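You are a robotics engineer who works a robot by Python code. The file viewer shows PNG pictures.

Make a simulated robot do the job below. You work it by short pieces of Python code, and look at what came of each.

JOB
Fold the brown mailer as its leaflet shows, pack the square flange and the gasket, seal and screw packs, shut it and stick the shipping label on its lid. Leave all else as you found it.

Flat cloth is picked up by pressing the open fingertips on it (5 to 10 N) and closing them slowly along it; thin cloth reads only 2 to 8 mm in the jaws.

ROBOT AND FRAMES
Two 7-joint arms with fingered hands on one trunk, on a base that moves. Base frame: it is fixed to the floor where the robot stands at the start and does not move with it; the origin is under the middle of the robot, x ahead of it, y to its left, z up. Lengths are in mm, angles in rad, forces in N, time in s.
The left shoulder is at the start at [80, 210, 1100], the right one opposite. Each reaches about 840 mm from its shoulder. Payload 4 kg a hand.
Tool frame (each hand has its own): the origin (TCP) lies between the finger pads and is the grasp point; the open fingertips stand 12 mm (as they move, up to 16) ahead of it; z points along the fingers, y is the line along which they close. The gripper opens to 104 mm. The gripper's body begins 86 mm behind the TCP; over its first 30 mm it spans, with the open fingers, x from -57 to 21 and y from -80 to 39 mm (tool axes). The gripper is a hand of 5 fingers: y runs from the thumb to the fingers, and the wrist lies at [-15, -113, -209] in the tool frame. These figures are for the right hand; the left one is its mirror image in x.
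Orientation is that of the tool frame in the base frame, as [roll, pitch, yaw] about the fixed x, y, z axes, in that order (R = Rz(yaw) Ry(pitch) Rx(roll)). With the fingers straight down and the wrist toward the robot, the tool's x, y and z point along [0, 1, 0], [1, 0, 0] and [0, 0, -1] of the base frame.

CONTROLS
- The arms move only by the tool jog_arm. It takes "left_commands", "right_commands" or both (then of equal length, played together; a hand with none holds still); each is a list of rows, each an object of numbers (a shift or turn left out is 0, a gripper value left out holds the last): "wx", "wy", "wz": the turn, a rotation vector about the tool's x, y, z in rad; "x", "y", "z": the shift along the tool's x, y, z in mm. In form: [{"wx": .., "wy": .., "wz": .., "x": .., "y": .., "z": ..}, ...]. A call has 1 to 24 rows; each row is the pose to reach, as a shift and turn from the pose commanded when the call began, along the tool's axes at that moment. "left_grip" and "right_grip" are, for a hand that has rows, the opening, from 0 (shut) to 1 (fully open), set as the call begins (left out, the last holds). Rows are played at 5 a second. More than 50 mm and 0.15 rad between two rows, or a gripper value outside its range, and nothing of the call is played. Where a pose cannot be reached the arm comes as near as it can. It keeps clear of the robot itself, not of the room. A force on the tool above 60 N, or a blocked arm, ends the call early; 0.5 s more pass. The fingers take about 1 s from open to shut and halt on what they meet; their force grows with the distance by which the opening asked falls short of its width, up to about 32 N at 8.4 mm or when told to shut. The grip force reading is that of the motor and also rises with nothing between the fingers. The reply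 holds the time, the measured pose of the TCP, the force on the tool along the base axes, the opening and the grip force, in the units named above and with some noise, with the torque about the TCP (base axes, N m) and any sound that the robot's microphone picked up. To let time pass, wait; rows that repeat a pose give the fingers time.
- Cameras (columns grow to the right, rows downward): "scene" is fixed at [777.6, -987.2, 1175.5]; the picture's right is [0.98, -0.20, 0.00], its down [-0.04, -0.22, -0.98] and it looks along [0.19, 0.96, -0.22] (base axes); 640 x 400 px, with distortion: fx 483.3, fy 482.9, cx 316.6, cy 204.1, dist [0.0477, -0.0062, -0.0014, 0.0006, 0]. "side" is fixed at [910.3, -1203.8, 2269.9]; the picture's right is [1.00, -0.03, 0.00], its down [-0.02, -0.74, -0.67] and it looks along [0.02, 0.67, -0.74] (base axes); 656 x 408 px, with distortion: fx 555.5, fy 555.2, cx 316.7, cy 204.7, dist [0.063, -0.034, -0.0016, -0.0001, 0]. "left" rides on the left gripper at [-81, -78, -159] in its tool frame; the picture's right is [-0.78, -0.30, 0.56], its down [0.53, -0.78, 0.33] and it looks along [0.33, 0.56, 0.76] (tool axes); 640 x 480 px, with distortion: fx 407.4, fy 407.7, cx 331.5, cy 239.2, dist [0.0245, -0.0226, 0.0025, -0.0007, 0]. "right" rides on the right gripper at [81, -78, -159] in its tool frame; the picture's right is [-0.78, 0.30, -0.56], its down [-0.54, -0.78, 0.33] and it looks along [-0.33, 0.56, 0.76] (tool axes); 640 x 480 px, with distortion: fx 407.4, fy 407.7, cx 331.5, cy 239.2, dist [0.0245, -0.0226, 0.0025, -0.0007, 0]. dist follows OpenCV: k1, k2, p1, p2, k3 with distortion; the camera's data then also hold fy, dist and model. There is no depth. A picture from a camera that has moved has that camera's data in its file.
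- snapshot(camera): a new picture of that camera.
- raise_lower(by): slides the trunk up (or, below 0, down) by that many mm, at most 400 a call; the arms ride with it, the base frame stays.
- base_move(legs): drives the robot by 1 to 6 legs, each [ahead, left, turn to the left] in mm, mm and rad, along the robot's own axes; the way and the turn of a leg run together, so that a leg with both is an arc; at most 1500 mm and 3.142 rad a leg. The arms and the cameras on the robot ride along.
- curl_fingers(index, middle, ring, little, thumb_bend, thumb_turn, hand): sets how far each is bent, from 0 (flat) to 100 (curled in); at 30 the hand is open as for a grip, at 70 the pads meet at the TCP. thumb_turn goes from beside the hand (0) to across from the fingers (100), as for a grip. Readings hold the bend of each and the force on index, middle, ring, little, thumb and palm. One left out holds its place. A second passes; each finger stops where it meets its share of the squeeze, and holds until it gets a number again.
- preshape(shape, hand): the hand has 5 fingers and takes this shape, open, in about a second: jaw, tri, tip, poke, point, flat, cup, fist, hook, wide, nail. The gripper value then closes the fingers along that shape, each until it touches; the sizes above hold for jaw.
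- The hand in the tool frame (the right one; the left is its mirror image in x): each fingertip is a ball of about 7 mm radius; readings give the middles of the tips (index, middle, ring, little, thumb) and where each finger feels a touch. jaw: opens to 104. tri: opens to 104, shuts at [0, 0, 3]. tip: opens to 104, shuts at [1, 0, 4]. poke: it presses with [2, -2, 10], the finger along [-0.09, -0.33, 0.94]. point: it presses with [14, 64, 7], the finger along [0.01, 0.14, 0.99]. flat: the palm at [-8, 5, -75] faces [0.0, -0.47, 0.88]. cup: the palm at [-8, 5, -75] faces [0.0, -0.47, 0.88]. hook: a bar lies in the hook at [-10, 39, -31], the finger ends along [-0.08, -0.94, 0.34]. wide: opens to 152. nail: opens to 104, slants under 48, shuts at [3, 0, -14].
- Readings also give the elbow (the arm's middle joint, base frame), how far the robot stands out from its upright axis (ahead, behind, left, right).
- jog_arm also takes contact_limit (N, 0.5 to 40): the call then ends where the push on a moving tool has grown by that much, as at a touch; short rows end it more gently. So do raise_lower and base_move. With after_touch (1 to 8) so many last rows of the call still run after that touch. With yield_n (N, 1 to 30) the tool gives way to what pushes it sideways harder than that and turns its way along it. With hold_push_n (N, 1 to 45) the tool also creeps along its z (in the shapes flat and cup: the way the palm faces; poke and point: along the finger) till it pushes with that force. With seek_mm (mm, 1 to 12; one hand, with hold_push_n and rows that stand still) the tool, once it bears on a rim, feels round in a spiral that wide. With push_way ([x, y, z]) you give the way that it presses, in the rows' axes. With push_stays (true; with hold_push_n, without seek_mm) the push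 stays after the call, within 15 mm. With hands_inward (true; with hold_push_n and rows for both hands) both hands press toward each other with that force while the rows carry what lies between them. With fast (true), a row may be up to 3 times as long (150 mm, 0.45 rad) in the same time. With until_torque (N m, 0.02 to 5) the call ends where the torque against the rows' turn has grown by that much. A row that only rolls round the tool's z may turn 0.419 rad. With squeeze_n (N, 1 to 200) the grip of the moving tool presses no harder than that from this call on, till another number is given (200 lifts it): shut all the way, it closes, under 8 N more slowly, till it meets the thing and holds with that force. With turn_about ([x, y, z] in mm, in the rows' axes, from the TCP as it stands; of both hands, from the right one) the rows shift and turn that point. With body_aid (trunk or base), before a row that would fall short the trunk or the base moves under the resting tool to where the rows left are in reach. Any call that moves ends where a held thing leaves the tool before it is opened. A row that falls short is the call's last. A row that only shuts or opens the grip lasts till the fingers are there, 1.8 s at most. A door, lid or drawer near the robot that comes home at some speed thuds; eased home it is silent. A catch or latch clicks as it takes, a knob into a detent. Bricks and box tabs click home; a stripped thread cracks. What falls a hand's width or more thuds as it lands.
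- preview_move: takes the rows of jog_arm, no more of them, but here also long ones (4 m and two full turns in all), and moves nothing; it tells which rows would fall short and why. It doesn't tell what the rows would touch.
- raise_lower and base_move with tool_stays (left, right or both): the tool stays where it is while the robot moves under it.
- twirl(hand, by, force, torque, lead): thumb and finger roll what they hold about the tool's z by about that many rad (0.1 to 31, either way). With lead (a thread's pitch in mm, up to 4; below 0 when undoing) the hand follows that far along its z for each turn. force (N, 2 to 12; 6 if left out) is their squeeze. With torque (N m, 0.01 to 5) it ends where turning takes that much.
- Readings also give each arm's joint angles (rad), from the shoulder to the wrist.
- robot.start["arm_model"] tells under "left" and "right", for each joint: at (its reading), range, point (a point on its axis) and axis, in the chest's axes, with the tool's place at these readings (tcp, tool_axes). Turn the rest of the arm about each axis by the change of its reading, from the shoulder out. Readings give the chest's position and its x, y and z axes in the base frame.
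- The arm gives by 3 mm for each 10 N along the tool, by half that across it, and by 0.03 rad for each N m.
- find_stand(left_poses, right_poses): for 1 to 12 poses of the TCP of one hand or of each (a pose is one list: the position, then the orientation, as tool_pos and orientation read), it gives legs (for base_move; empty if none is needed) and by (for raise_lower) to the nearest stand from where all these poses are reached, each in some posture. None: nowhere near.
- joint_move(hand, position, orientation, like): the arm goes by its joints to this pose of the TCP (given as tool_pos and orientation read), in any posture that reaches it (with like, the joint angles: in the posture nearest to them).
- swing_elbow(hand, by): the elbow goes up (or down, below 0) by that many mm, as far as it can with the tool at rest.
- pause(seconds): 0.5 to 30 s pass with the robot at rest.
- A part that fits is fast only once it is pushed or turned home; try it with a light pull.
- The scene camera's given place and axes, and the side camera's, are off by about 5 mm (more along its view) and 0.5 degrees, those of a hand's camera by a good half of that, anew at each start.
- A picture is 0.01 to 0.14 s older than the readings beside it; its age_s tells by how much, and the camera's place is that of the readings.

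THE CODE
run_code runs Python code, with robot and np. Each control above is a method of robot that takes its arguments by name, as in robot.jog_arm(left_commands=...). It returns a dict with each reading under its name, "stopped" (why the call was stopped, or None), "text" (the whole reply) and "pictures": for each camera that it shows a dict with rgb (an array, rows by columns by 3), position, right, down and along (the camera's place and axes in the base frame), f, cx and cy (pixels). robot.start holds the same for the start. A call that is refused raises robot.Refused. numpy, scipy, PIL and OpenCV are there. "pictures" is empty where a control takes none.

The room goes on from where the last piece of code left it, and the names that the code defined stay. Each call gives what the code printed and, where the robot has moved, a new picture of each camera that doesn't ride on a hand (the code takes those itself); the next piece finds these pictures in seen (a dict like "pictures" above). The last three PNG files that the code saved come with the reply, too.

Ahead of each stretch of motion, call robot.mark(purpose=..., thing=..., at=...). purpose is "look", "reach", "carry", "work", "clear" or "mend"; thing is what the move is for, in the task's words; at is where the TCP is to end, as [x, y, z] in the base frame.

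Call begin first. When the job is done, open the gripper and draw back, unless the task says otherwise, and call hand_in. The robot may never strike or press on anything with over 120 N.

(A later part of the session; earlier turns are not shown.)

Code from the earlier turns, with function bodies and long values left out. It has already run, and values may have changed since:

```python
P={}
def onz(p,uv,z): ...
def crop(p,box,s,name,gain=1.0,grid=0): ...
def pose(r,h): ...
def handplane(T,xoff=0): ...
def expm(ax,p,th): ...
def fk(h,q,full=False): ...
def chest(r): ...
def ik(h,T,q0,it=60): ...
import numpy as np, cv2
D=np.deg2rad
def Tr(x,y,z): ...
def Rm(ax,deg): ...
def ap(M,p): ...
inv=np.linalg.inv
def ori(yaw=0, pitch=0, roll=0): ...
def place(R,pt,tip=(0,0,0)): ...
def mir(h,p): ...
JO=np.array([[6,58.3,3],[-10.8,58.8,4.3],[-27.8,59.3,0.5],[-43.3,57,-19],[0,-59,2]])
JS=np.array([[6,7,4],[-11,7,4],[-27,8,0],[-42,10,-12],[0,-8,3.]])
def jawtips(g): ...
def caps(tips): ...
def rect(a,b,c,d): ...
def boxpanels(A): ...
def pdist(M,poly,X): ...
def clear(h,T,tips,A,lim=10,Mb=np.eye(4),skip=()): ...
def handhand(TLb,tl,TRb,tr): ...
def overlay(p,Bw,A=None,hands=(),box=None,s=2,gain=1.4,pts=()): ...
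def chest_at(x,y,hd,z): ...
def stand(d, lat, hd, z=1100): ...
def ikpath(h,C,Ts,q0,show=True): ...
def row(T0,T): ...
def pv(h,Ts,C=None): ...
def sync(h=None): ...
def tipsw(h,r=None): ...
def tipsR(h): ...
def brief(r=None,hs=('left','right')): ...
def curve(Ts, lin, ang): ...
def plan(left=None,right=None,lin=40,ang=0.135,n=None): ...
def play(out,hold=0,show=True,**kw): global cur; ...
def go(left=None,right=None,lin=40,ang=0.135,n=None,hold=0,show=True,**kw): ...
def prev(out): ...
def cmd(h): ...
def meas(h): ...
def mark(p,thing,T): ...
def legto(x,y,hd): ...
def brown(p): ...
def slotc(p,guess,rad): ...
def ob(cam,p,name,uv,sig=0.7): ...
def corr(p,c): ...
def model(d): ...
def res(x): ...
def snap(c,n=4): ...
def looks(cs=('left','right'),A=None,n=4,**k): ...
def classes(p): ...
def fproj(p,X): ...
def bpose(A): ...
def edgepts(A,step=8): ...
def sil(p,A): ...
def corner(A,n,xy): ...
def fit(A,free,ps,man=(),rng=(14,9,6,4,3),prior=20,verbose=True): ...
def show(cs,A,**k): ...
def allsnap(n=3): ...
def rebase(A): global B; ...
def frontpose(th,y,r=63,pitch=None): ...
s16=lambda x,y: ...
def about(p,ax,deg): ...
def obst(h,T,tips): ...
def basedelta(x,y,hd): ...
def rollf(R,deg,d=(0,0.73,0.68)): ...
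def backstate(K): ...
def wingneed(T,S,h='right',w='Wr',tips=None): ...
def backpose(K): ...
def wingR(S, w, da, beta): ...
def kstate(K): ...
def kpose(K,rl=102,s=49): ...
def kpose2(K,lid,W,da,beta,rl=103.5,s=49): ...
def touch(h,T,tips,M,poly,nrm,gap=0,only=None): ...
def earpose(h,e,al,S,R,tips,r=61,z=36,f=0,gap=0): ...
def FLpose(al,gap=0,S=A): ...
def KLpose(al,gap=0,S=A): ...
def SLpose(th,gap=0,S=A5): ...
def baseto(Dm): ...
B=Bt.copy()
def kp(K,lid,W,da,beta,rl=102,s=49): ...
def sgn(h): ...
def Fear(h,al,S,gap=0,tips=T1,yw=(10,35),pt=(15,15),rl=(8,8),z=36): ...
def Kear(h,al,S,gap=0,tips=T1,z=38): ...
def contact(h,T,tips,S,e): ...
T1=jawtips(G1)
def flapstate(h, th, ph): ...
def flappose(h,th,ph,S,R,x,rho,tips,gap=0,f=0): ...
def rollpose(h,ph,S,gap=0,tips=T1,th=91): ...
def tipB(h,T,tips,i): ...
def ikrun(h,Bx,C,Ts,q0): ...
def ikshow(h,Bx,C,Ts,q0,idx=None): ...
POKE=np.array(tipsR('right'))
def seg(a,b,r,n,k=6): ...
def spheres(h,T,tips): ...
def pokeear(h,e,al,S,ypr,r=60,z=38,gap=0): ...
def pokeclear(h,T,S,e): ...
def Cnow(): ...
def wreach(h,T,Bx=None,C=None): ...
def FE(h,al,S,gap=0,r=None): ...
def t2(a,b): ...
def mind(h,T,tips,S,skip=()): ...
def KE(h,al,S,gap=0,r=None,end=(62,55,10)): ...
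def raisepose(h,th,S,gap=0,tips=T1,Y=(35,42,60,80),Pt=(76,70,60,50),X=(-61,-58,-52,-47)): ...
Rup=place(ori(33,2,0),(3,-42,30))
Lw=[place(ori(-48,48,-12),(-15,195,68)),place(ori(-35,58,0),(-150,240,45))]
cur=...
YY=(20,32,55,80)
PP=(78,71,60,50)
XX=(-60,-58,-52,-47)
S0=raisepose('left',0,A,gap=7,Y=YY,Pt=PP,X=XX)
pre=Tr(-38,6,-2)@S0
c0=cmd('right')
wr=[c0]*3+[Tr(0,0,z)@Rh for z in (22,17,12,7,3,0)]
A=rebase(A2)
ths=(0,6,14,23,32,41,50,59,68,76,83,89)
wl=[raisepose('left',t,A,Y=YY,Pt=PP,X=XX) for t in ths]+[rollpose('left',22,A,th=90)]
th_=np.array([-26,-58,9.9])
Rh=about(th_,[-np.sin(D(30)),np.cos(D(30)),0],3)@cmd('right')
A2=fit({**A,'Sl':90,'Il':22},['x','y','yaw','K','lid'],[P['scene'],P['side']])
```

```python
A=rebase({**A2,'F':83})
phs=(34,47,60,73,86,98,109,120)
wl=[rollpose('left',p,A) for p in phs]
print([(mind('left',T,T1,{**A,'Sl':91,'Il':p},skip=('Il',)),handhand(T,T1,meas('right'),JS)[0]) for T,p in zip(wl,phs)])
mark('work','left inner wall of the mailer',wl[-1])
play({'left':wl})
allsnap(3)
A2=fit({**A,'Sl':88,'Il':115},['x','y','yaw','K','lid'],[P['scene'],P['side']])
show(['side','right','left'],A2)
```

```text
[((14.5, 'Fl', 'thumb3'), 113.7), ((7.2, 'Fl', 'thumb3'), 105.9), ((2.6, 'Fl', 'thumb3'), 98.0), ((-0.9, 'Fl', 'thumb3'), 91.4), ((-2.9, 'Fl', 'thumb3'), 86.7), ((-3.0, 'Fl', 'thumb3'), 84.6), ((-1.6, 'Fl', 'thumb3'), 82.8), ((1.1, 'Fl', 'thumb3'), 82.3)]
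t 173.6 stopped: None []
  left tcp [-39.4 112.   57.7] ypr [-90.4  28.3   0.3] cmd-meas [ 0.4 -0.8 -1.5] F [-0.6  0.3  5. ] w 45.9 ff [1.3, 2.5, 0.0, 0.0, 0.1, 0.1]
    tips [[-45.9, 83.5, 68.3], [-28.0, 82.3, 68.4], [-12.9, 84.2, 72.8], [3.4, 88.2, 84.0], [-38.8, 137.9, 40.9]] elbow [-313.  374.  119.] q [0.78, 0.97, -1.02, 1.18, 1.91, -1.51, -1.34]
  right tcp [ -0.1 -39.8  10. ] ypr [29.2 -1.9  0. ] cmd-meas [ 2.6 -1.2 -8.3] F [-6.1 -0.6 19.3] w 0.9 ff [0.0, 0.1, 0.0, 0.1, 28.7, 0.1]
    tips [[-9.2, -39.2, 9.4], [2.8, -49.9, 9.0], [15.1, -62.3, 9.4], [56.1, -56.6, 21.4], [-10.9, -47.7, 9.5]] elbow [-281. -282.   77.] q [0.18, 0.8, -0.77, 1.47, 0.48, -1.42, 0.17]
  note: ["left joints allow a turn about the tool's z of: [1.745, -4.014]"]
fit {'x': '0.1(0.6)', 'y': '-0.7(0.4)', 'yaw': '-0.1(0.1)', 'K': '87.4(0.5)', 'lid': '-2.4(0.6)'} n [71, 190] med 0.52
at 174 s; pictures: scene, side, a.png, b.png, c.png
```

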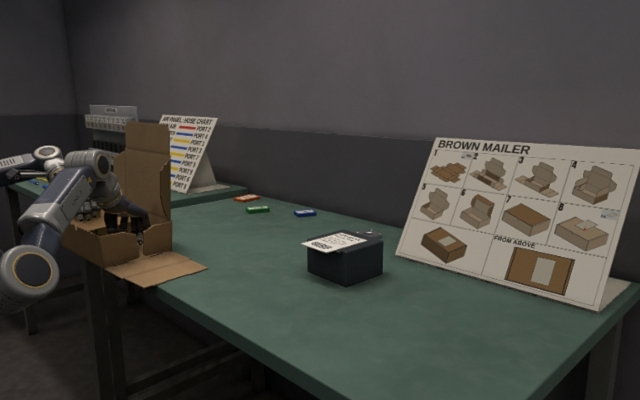

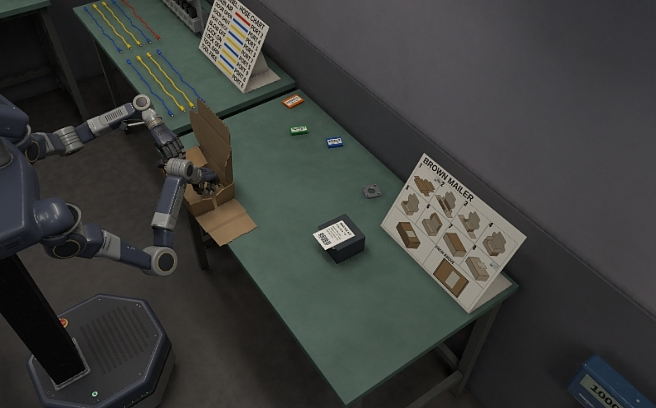

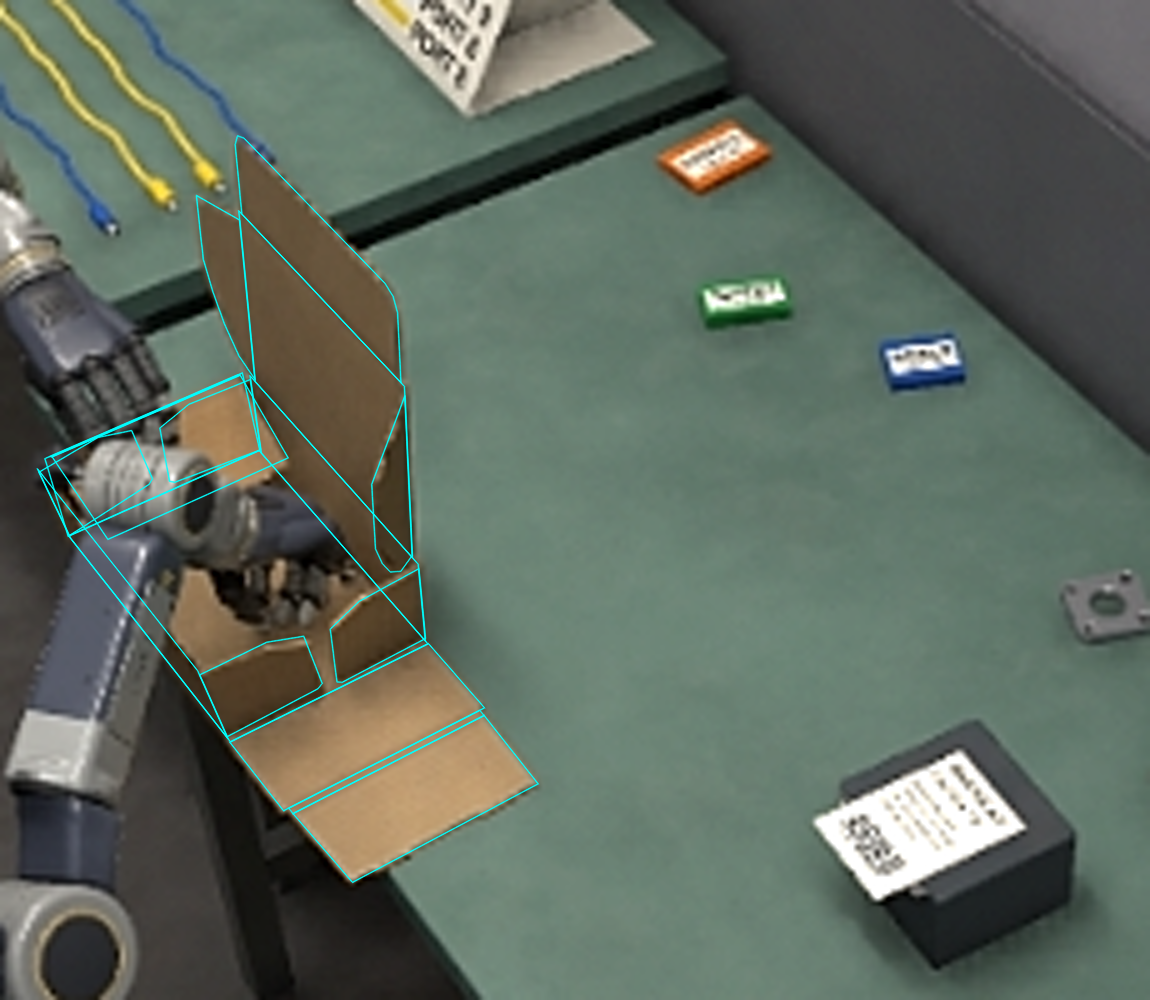

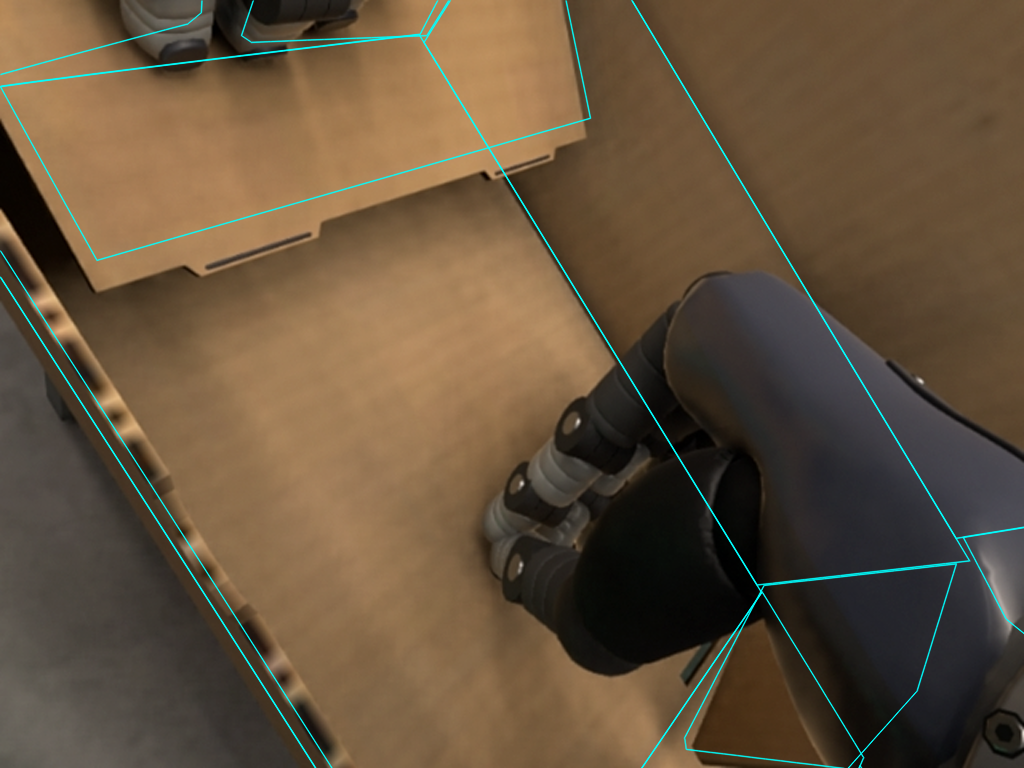

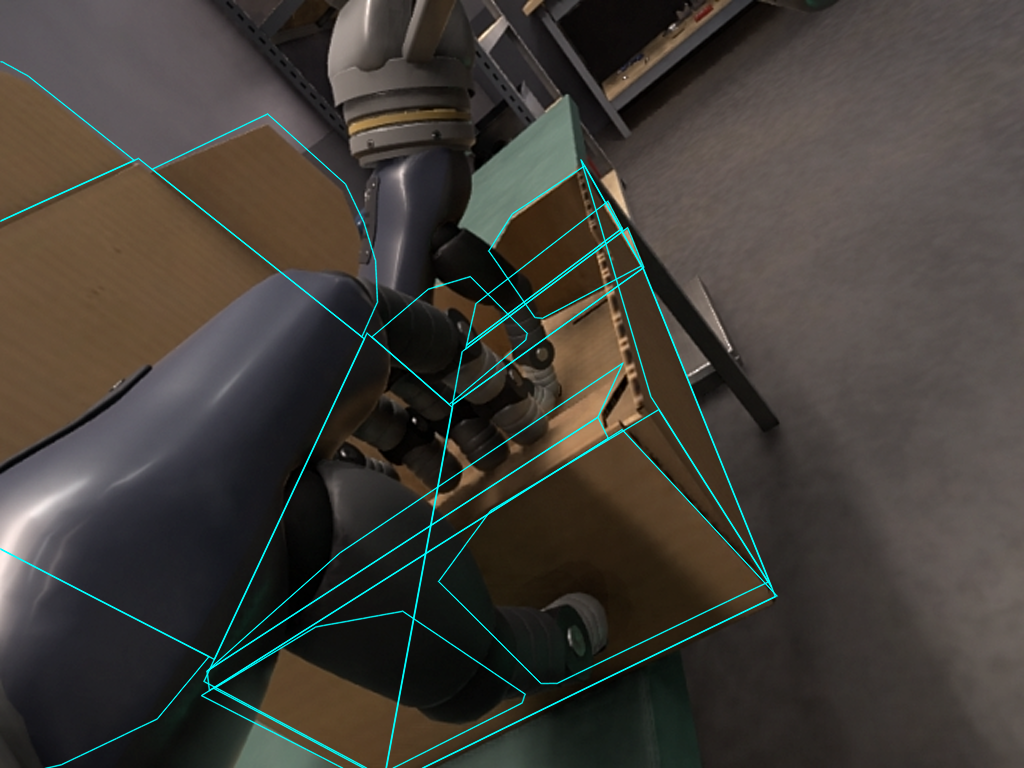

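```python
A=rebase({**A2,'Sl':89,'Il':120})
def pinchpose(h,y,z,pitch,x=-39): s=-sgn(h); return place(ori(-s*90,pitch,0),(x,s*y,z))
mark('work','left inner wall of the mailer',pinchpose('left',123,44,2))
go(left=[pinchpose('left',113,50.5,16)],n=2,left_grip=0.32,squeeze_n=25)
if cur['stopped'] is None and max(cur['left_finger forces'])<9:
    go(left=[pinchpose('left',117,46,6.5)],n=2,left_grip=0.207)
print(cur['text'][-400:])
allsnap(3)
show(['side','right','left'],{**A,'Sl':89,'Il':158})
```

```text
t 174.6 stopped: None []
  left tcp [-40.8 115.2  52.6] ypr [-90.   16.1   0.1] cmd-meas [ 1.8 -2.2 -2.1] F [ 0.2 -0.   3.2] w 37.0 ff [1.8, 1.2, 0.1, 0.1, 1.9, 0.1]
    tips [[-46.9, 88.8, 56.2], [-29.5, 89.8, 55.8], [-14.4, 91.4, 59.9], [2.5, 94.2, 71.9], [-41.9, 136.2, 45.0]] elbow [-298.  376.  141.] q [0.76, 1.05, -1.08, 1.25, 1.78, -1.49, -1.21]
  right tcp [ -0.1 -39.   10. ] ypr [29.3 -1.9 -0. ] cmd-meas [ 2.5 -1.3 -8.3] F [-5.3 -2.  17.5] w 0.9 ff [0.0, 0.1, 0.1, 0.0, 29.2, 0.0]
    tips [[-9.1, -38.4, 9.4], [2.9, -49.1, 9.0], [15.2, -61.5, 9.4], [56.2, -55.7, 21.4], [-10.8, -46.9, 9.5]] elbow [-278. -282.   76.] q [0.18, 0.8, -0.77, 1.47, 0.48, -1.42, 0.17]
  note: ["left joints allow a turn about the tool's z of: [1.92, -3.84]"]
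t 175.6 stopped: None []
  left tcp [-40.4 117.   47.6] ypr [-90.3   6.5   0.2] cmd-meas [ 1.4 -0.  -1.6] F [-0.9 -0.7  3.1] w 32.9 ff [2.2, 1.4, 0.1, 0.1, 0.1, 0.0]
    tips [[-47.3, 92.7, 46.3], [-30.3, 92.4, 46.6], [-14.1, 92.2, 50.9], [2.5, 95.7, 62.8], [-41.3, 134.7, 43.3]] elbow [-283.  381.  163.] q [0.73, 1.13, -1.15, 1.29, 1.7, -1.48, -1.12]
  right tcp [  1.3 -38.9  11.5] ypr [29.2 -2.   0. ] cmd-meas [ 1.2 -1.3 -9.8] F [-5.6 -3.4 17.9] w 0.7 ff [0.0, 0.0, 0.0, 0.0, 25.7, 0.1]
    tips [[-9.2, -37.1, 11.9], [4.2, -49.1, 10.5], [16.5, -61.5, 10.9], [57.6, -55.9, 22.8], [-8.2, -46.3, 11.4]] elbow [-279. -281.   77.] q [0.18, 0.79, -0.77, 1.47, 0.48, -1.42, 0.17]
  note: ["left joints allow a turn about the tool's z of: [1.92, -3.84]"]
18, 0.792, -0.773, 1.471, 0.48, -1.421, 0.168]
right_elbow: [452.7, -160.0, 878.7]
left joints allow a turn about the tool's z of: [1.92, -3.84]
trunk travel left (down, up): [-474.0, 366.0]
robot x, y, heading: [77.1, -98.7, 0.596]
stands out: [622.0, 270.0, 477.0, 329.0]
chest position: [75.8, -101.1, 1101.4]
chest axes: [[0.8267, 0.5626, 0.0004], [-0.5626, 0.8267, 0.0], [-0.0004, -0.0002, 1.0]]
at 176 s; pictures: scene, side, a.png, b.png, c.png
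```

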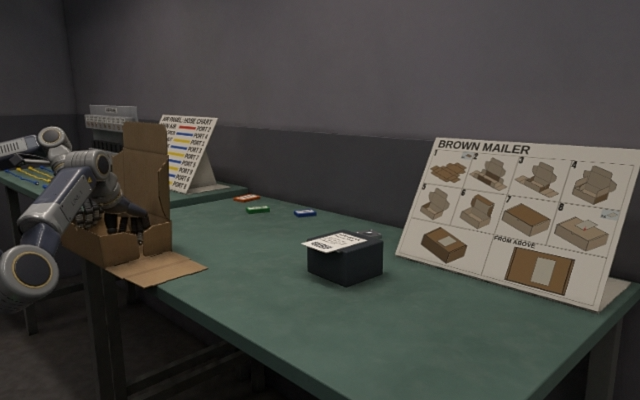

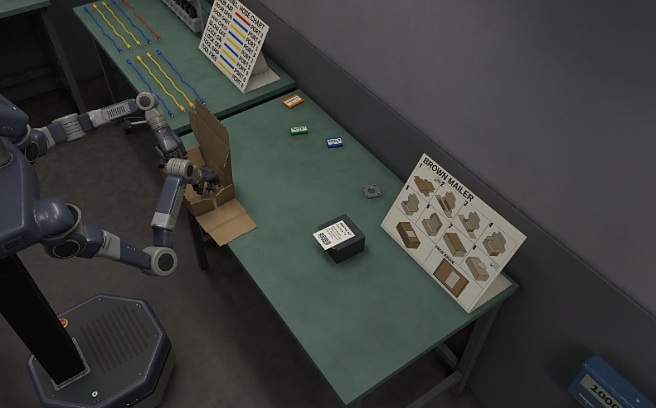

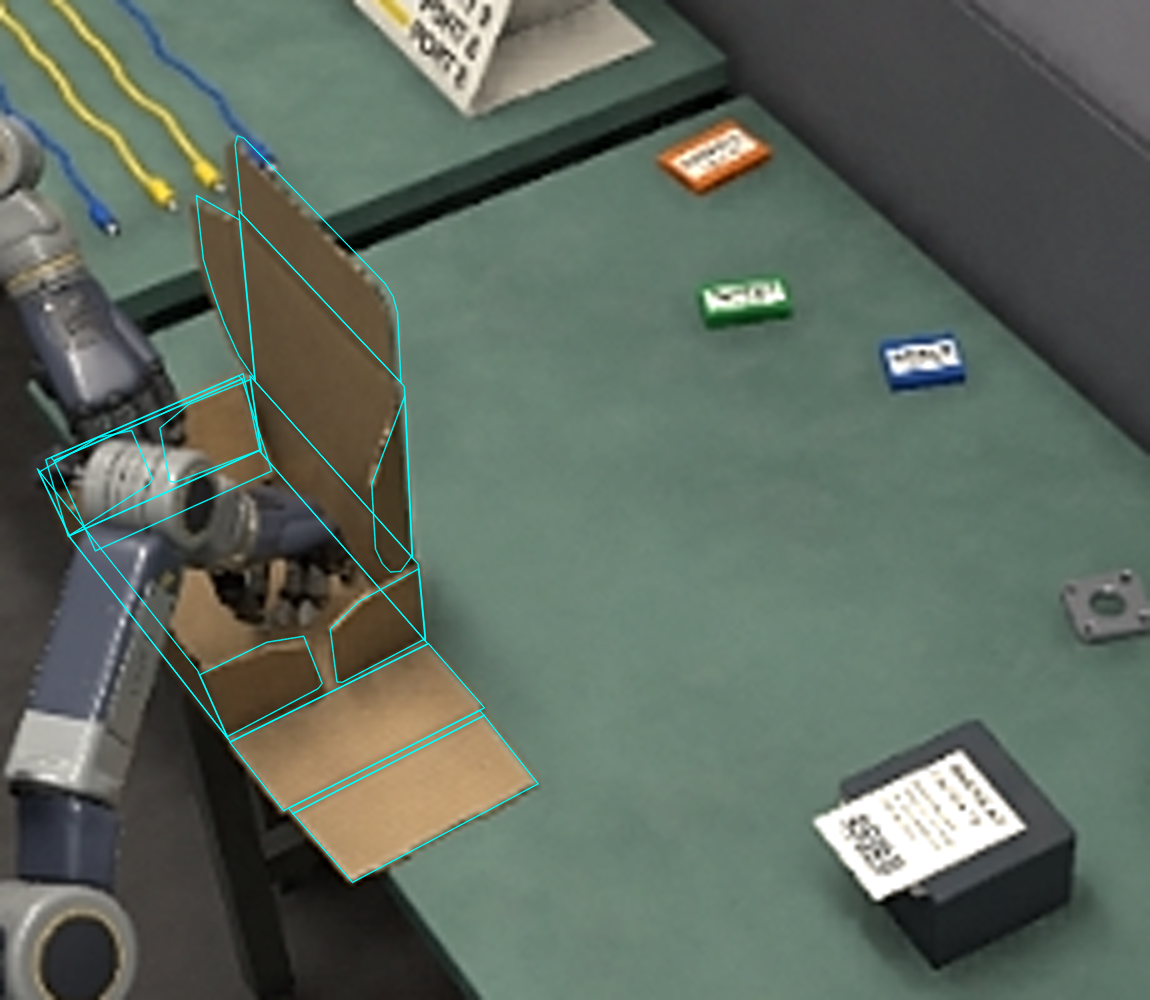

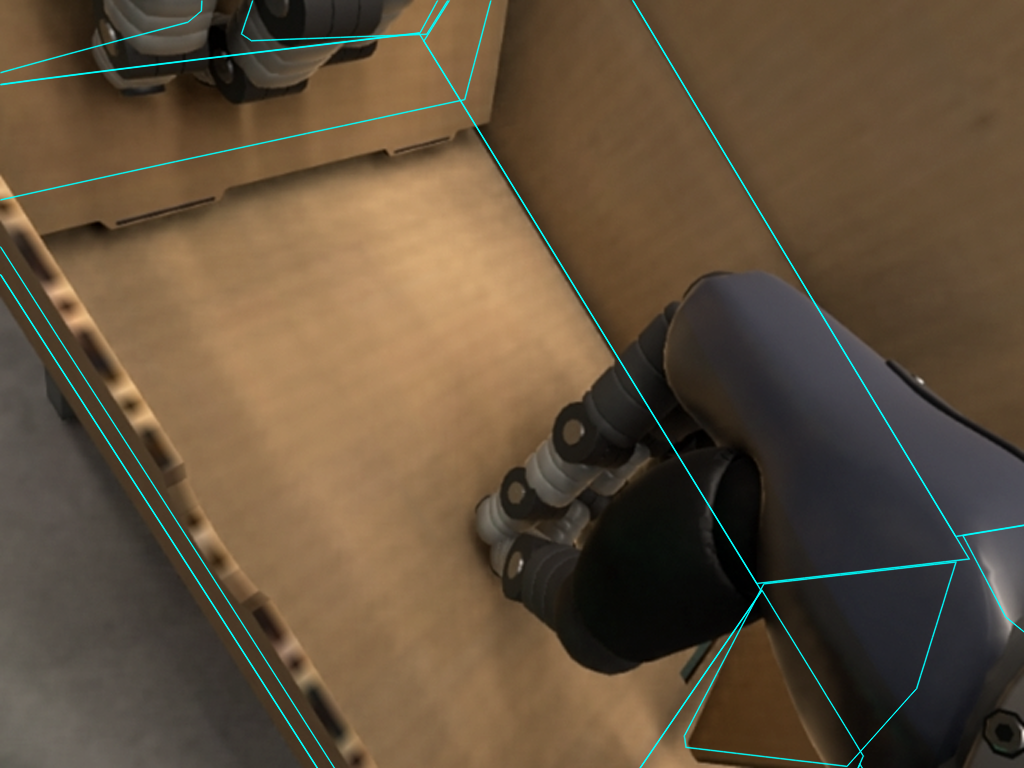

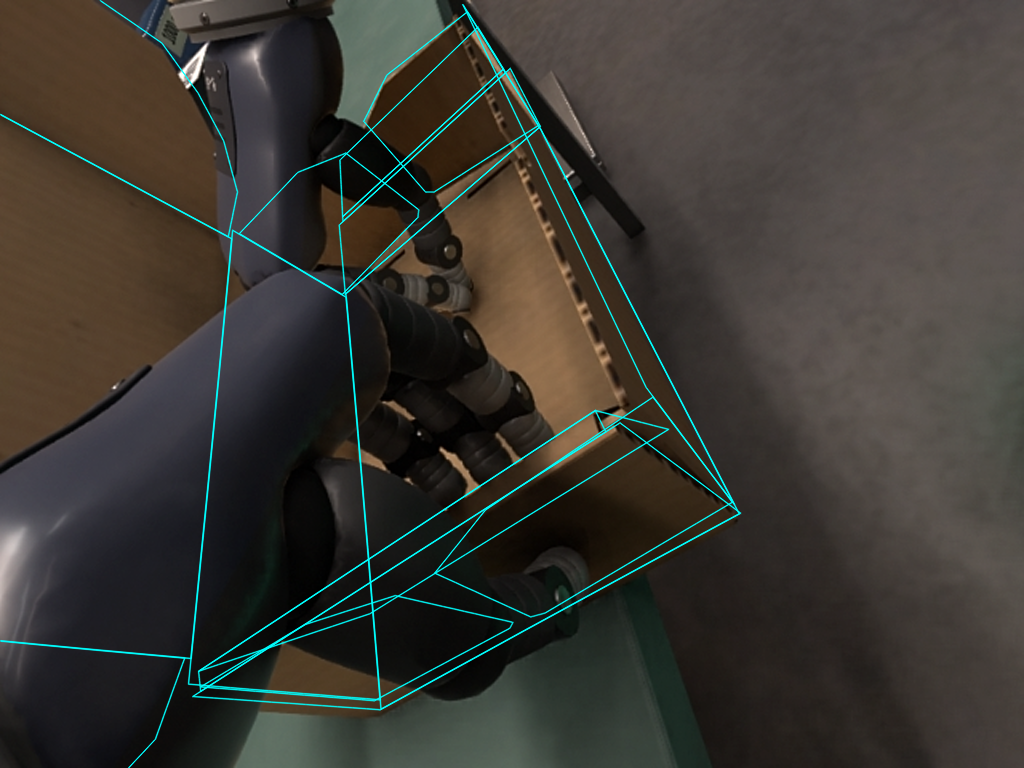

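```python
go(left=[pinchpose('left',122,44,2)],n=4,hold=3,left_grip=0.0,squeeze_n=25)
print([l for l in cur['text'].split('\n') if 'sound' in l or 'click' in l or 'touch' in l]); print([k for k in cur.keys() if 'sound' in k or 'hear' in k])
allsnap(3)
A2=fit({**A,'Sl':90,'Il':180,'F':89},['x','y','yaw','K','lid'],[P['scene'],P['side']])
show(['side','right','left'],A2)
```

```text
t 177.5 stopped: None []
  left tcp [-40.7 122.3  47. ] ypr [-90.2   2.    0.2] cmd-meas [ 1.7 -0.3 -3. ] F [-0.8 -3.   2.8] w 19.8 ff [8.7, 5.2, 0.3, 0.1, 10.4, 0.0]
    tips [[-46.5, 102.7, 44.0], [-30.3, 103.2, 43.2], [-14.0, 103.4, 48.0], [2.9, 106.2, 59.8], [-41.1, 133.0, 45.3]] elbow [-279.  382.  169.] q [0.72, 1.16, -1.17, 1.3, 1.66, -1.49, -1.08]
  right tcp [  0.1 -39.1  12.2] ypr [29.2 -1.7  0.2] cmd-meas [  2.4  -1.2 -10.5] F [-4.9 -0.1 16.7] w 2.2 ff [0.0, 0.1, 0.0, 0.0, 23.7, 0.0]
    tips [[-5.8, -36.6, 11.4], [3.7, -50.3, 11.4], [15.3, -61.6, 11.6], [56.3, -56.0, 23.6], [-7.5, -45.7, 13.1]] elbow [-280. -282.   76.] q [0.18, 0.79, -0.77, 1.47, 0.48, -1.42, 0.17]
  note: ["left joints allow a turn about the tool's z of: [1.92, -3.84]"]
['left_touch: [[-6.7, 14.4, 4.8], [10.2, 13.7, 5.1], -, -, [-0.8, -6.1, 2.5]]', 'right_touch: [-, -, -, -, [0.7, -7.9, 4.9]]']
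[]
fit {'x': '-0.2(0.6)', 'y': '2.5(0.5)', 'yaw': '0.2(0.1)', 'K': '87.6(0.5)', 'lid': '-1.0(0.6)'} n [74, 191] med 0.59
at 177 s; pictures: scene, side, a.png, b.png, c.png
```

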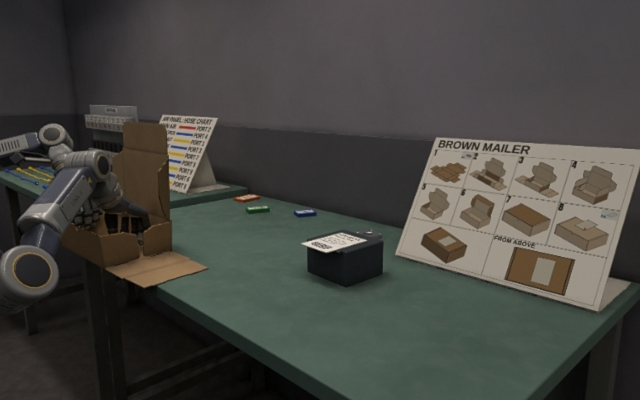

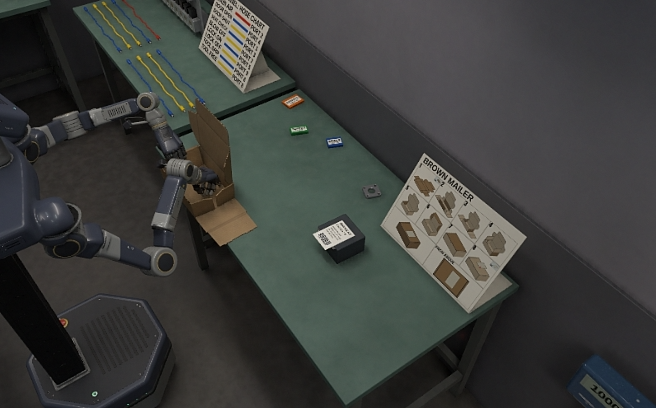

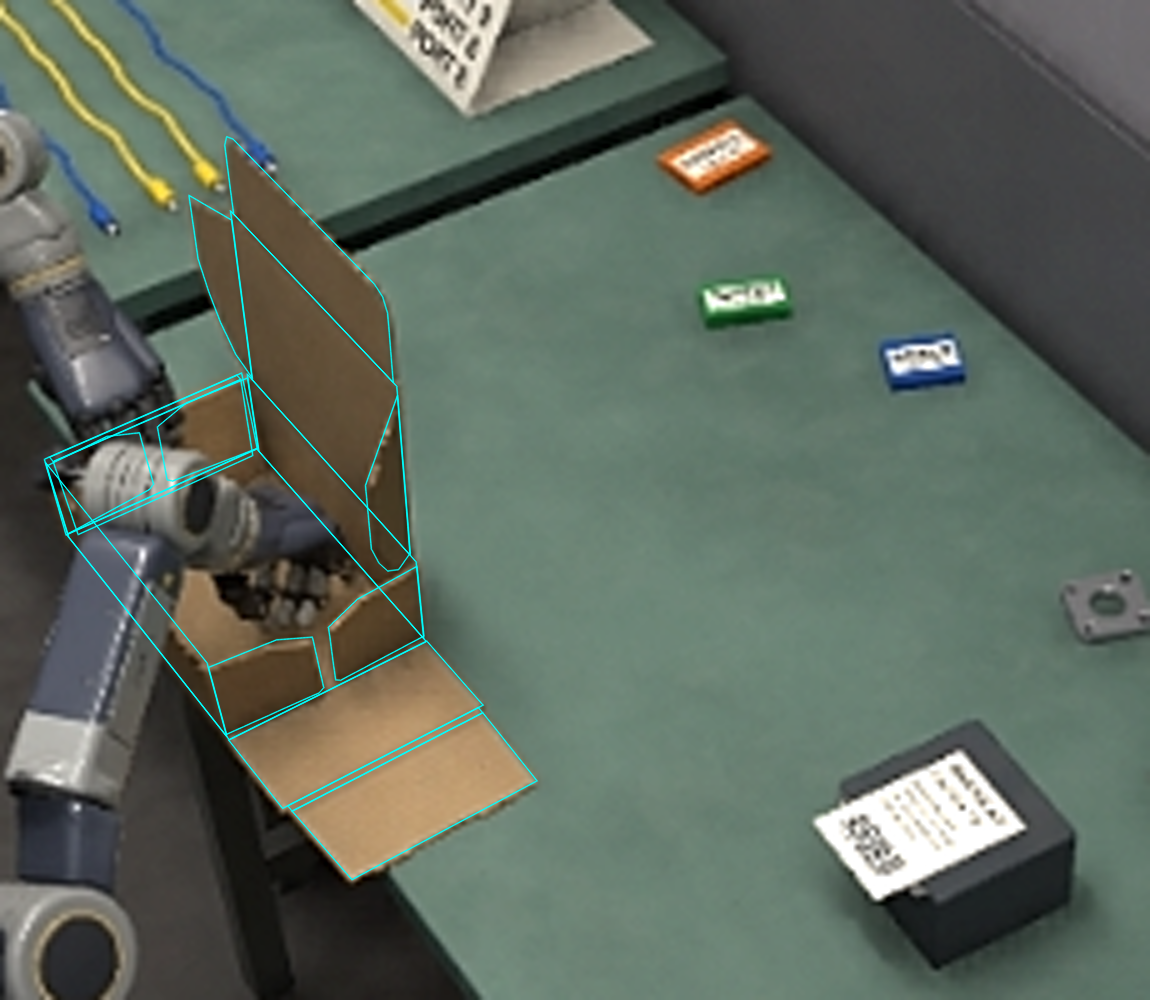

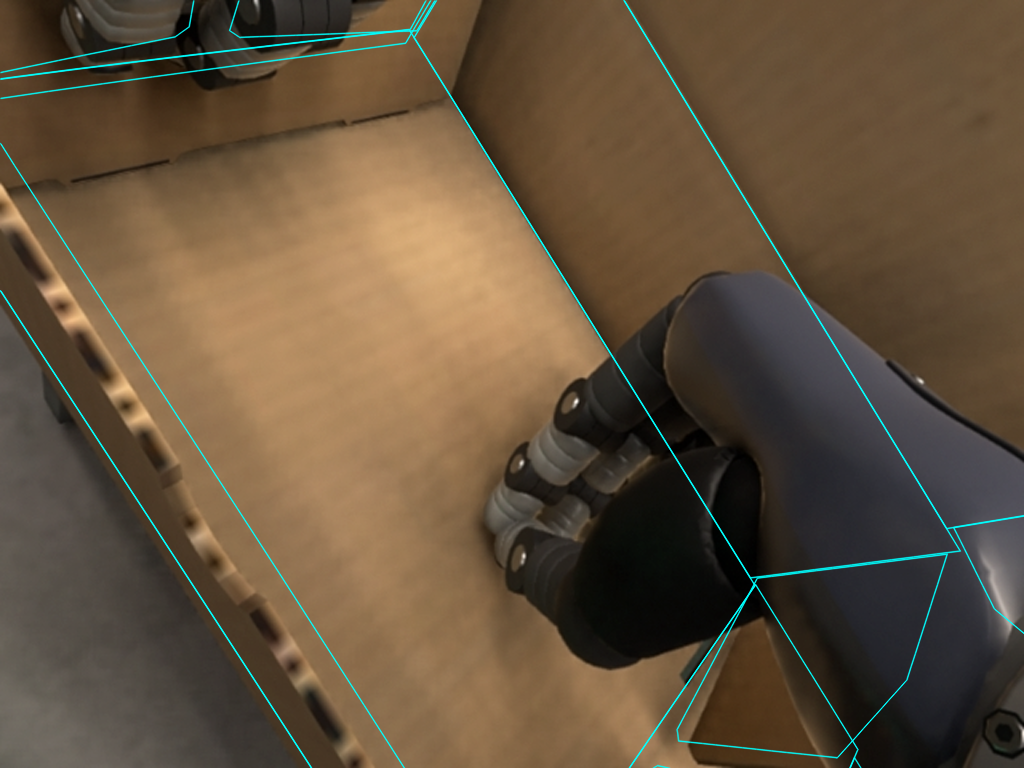

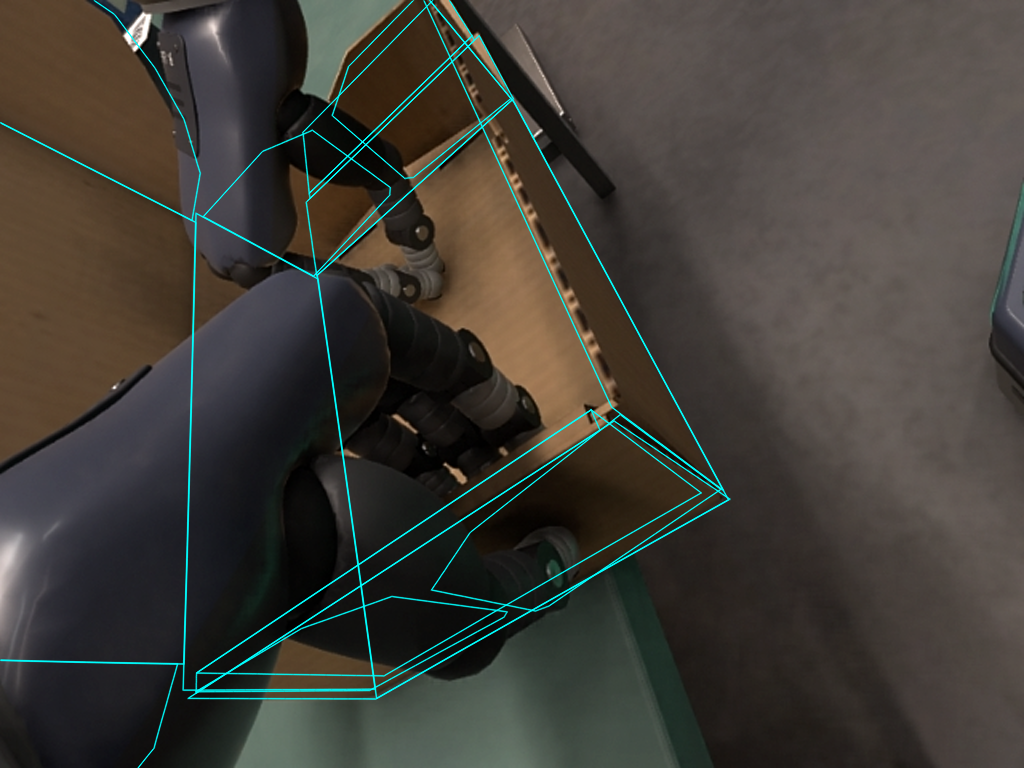

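```python
print(cur['left_grip_force'],cur['left_bend'])
play({'left':[cmd('left')]},left_grip=0.0,squeeze_n=200)
print(cur['text'][:1200])
allsnap(3)
show(['right','left'],A2)
```

```text
17.3 [61.0, 61.0, 61.0, 65.0, 64.0, 100.0]
t 178.2 stopped: None []
  left tcp [-40.5 122.2  46.8] ypr [-90.3   2.1   0.3] cmd-meas [ 1.5 -0.2 -2.8] F [ 0.8 -4.8  3.2] w 19.4 ff [11.8, 6.3, 1.2, 0.0, 15.6, 0.0]
    tips [[-48.4, 103.8, 42.2], [-30.0, 103.0, 43.1], [-14.0, 103.5, 47.8], [3.1, 106.0, 59.7], [-40.8, 132.8, 45.1]] elbow [-279.  382.  169.] q [0.72, 1.16, -1.17, 1.3, 1.66, -1.49, -1.08]
  right tcp [  0.1 -39.1  12.2] ypr [29.2 -1.7  0.2] cmd-meas [  2.4  -1.2 -10.5] F [-4.5 -1.7 16.9] w 2.2 ff [0.1, 0.1, 0.1, 0.1, 23.8, 0.0]
    tips [[-5.8, -36.6, 11.4], [3.7, -50.3, 11.4], [15.3, -61.6, 11.6], [56.3, -56.0, 23.6], [-7.5, -45.7, 13.1]] elbow [-280. -282.   76.] q [0.18, 0.79, -0.77, 1.47, 0.48, -1.42, 0.17]
  note: ["left joints allow a turn about the tool's z of: [1.92, -3.84]"]
time_s: 178.2
left_tool_pos: [418.5, 307.6, 848.3]
left_orientation: [3.105, -0.005, 0.602]
left_force: [3.4, -3.5, 3.2]
left_mean force: [2.76, -2.35, 3.82]
left_torque: [-0.09, -0.07, 0.02]
left_grip_width: 19.4
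left_grip_force: 23.0
left_shape: jaw
left_bend: [61.0, 61.0, 62.0, 65.0, 64.0, 100.0]
left_finger forces: [11.8, 6.3, 1.2, 0.0, 15.6, 0.0]
left_fingertips: [[-7.9, 18.2, 5.2], [10.5, 19.0, 4.5], [26.6, 18.6, -0.2], [43.7, 16.4, -12.1], [-0.4, -10.7, 1.3]]
left_touch: [[-7.5, 13.7, 4.6], [9.9, 14.5, 4.9], [26.9, 13.7, 1.1], -, [-1.5, -6.3, 2.7]]
left_joint angles: [0.721, 1.157, -1.169, 1.302, 1.66, -1.492, -1.084]
left_elbow: [74.1, 384.8, 970.8]
right_tool_pos: [543.8, 198.3, 813.7]
right_orientation: [-3.112, -0.003, 2.688]
right_force: [-2.7, -4.0, 16.9]
right_mean force: [-3.11, -3.87, 16.69]
right_torque: [-0.18, 0.17, -0.07]
right_grip_width: 2.2
right_grip_force: 20.6
right_shape: jaw
right_bend: [73.0, 73.0, 71.0, 45.0, 63.0, 100.0]
right_finger forces: [0.1, 0.1, 0.1, 0.1, 23.8, 0.0]
right_fingertips: [[5.0, -3.9, 0.9], [-11.6, -2.3, 0.8], [-27.1, 2.3, 0.5], [-42.2, 40.5, -12.7], [-2.1, -9.9, -0.6]]
right_touch: [-, -, -, -, [0.9, -9.2, 4.5]]
right_joint angles:
at 178 s; pictures: scene, side, a.png, b.png
```

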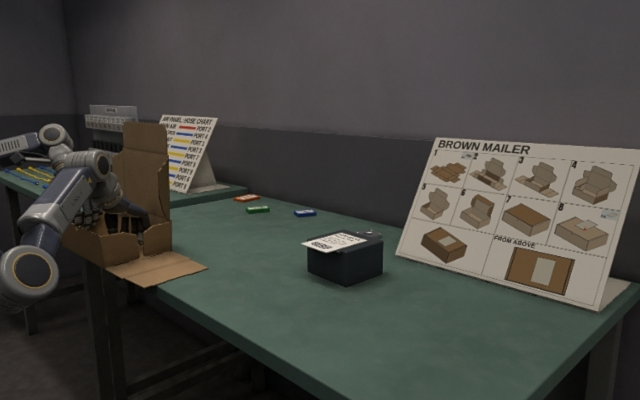

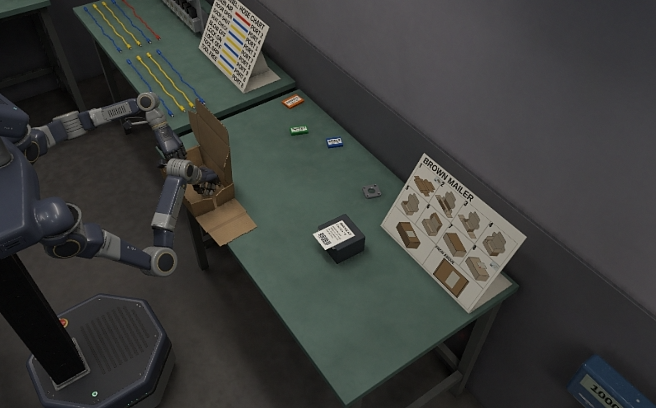

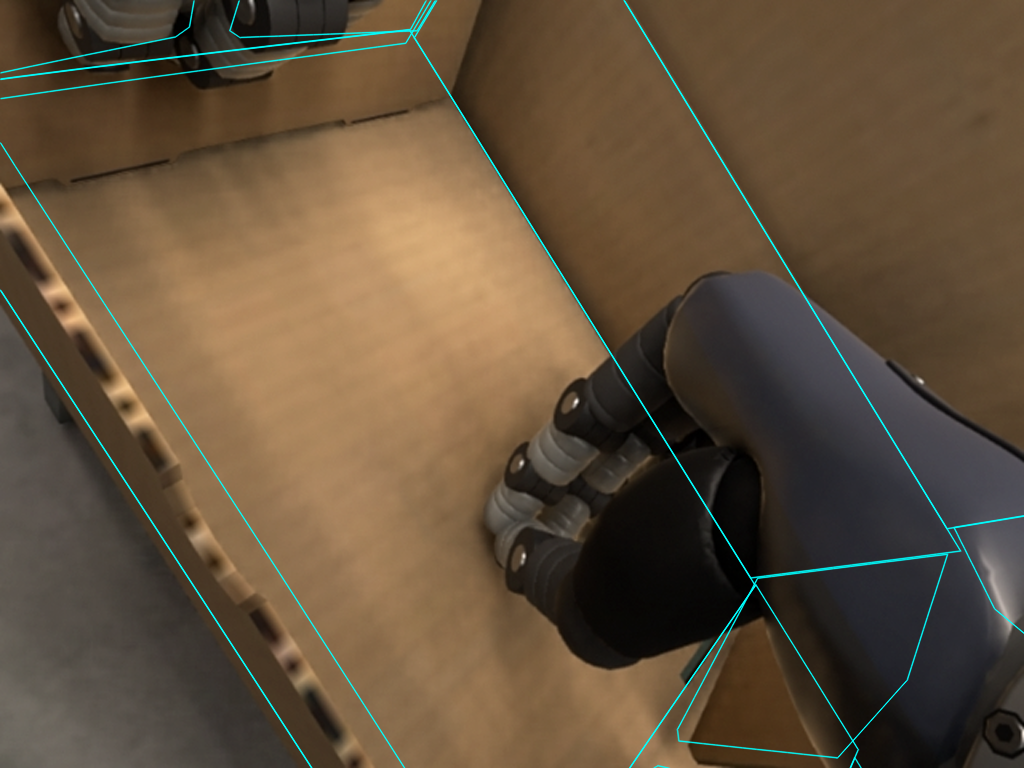

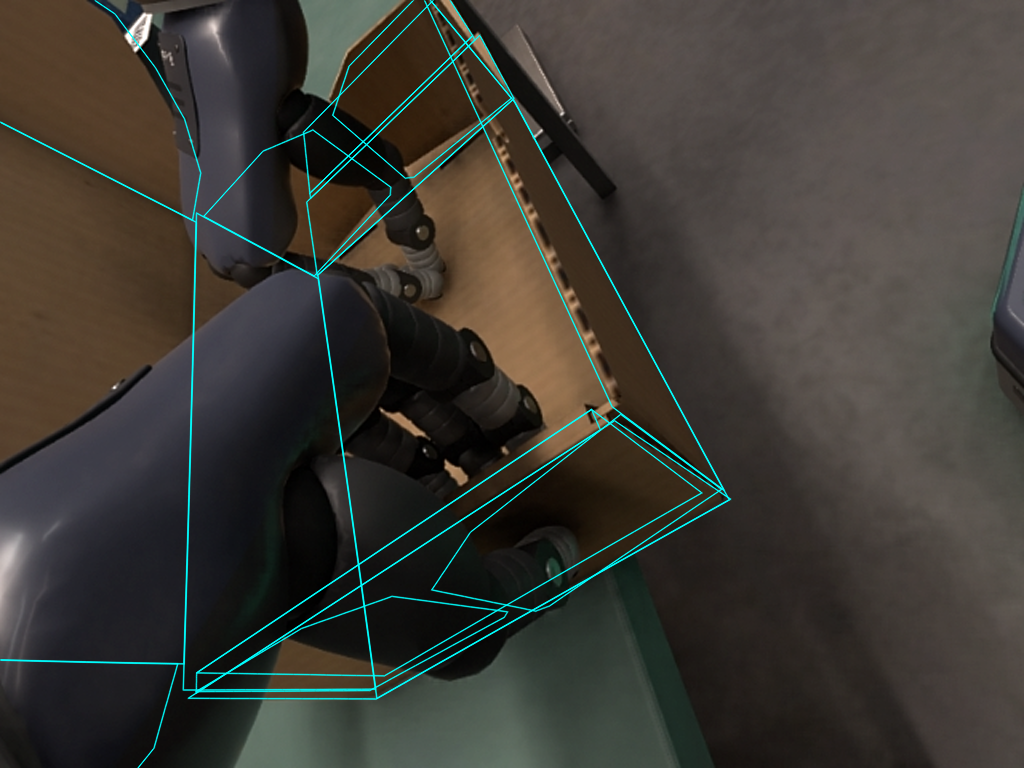

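```python
allsnap(5)
crop(P['right'],(0,0,330,160),3.8,'a.png',gain=1.6,grid=20)
crop(P['left'],(290,200,480,380),6,'b.png',gain=1.8,grid=20)
for uv in ((75,180),(168,160),(352,123),(407,112),(452,97),(12,188),(60,181),(180,152),(340,120)):
    print(uv,ap(inv(B),onz(P['right'],np.array(uv)/1.6,801.5+1.5)))
```

```text
(75, 180) [-53.5  96.8   1.5]
(168, 160) [-30.1  96.8   1.5]
(352, 123) [30.7 96.1  1.5]
(407, 112) [54.3 95.8  1.5]
(452, 97) [77.9 97.9  1.5]
(12, 188) [-66.7  98.2   1.5]
(60, 181) [-56.6  97.4   1.5]
(180, 152) [-25.9  98.3   1.5]
(340, 120) [27.1 98.   1.5]
at 178 s; pictures: a.png, b.png
```

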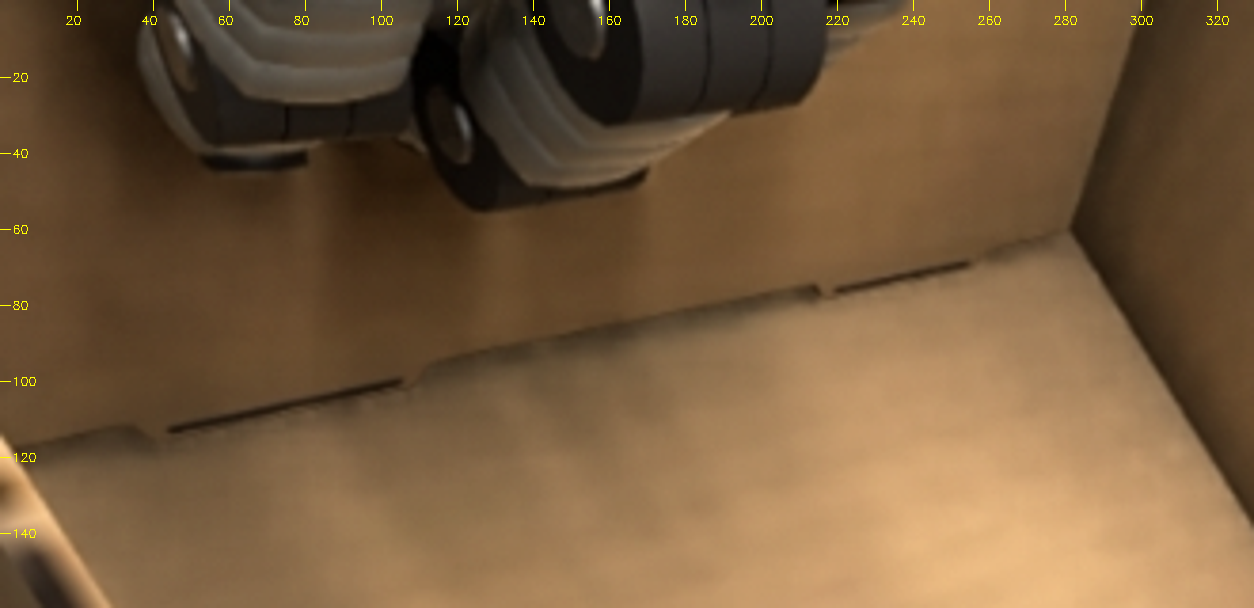

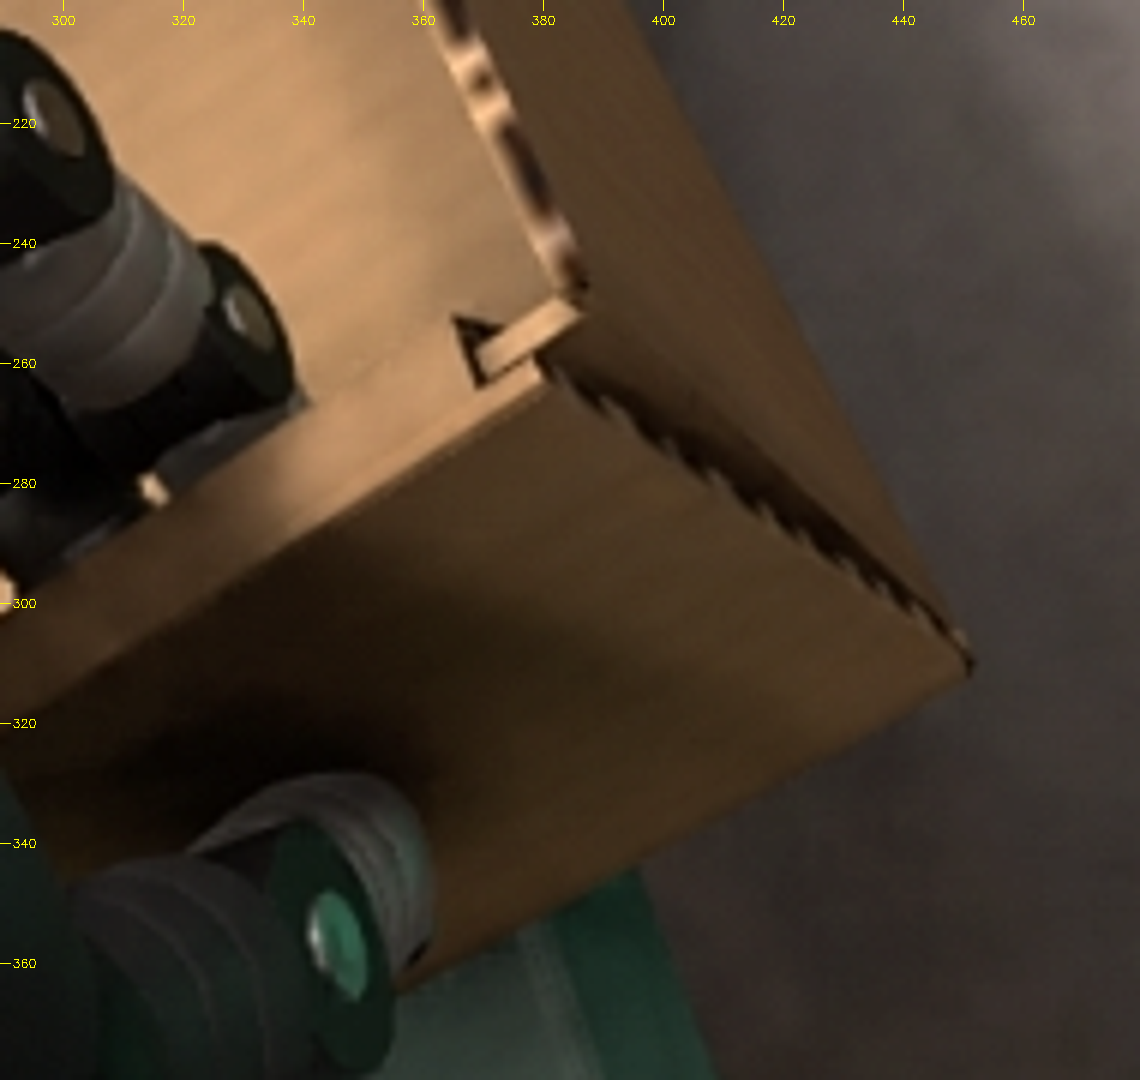

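```python
c0=cmd('left'); th_=np.array([-41,133,45.])
wl=[about(th_,[1,0,0],-a)@c0 for a in (4,8,12,15,15,15)]
print(ap(wl[-1]@inv(c0),[-40,103,43]))
play({'left':wl})
print([l for l in cur['text'].split('\n') if 'sound' in l or 'click' in l or 'grip_force' in l or 'torque' in l])
allsnap(3)
show(['right','left'],A2)
```

```text
[-40.  103.5  50.8]
t 179.9 stopped: None []
  left tcp [-39.  125.3  45.1] ypr [-90.4  16.8   0.1] cmd-meas [ 0.  -3.2  1.8] F [-1.1  3.   0.4] w 12.4 ff [12.4, 6.4, 1.6, 4.0, 27.0, 0.0]
    tips [[-45.1, 113.2, 45.5], [-28.7, 113.0, 45.9], [-12.8, 111.9, 50.3], [4.6, 112.8, 61.5], [-38.8, 131.4, 43.8]] elbow [-301.  381.  138.] q [0.78, 1.04, -1.09, 1.23, 1.8, -1.5, -1.26]
  right tcp [  2.5 -38.4  12.4] ypr [29.2 -1.7  0.1] cmd-meas [ -0.1  -1.9 -10.7] F [-3.5 -2.2 16.5] w 2.3 ff [0.0, 0.1, 0.0, 0.0, 24.8, 0.1]
    tips [[-3.3, -35.9, 11.6], [6.2, -49.6, 11.6], [17.7, -60.9, 11.8], [58.8, -55.3, 23.8], [-5.1, -45.0, 13.3]] elbow [-280. -282.   76.] q [0.18, 0.79, -0.77, 1.47, 0.48, -1.42, 0.17]
  note: ["left joints allow a turn about the tool's z of: [1.92, -3.84]"]
['left_torque: [0.08, 0.17, -0.26]', 'left_grip_force: 31.6', 'right_torque: [-0.21, 0.13, 0.01]', 'right_grip_force: 20.1']
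at 180 s; pictures: scene, side, a.png, b.png
```

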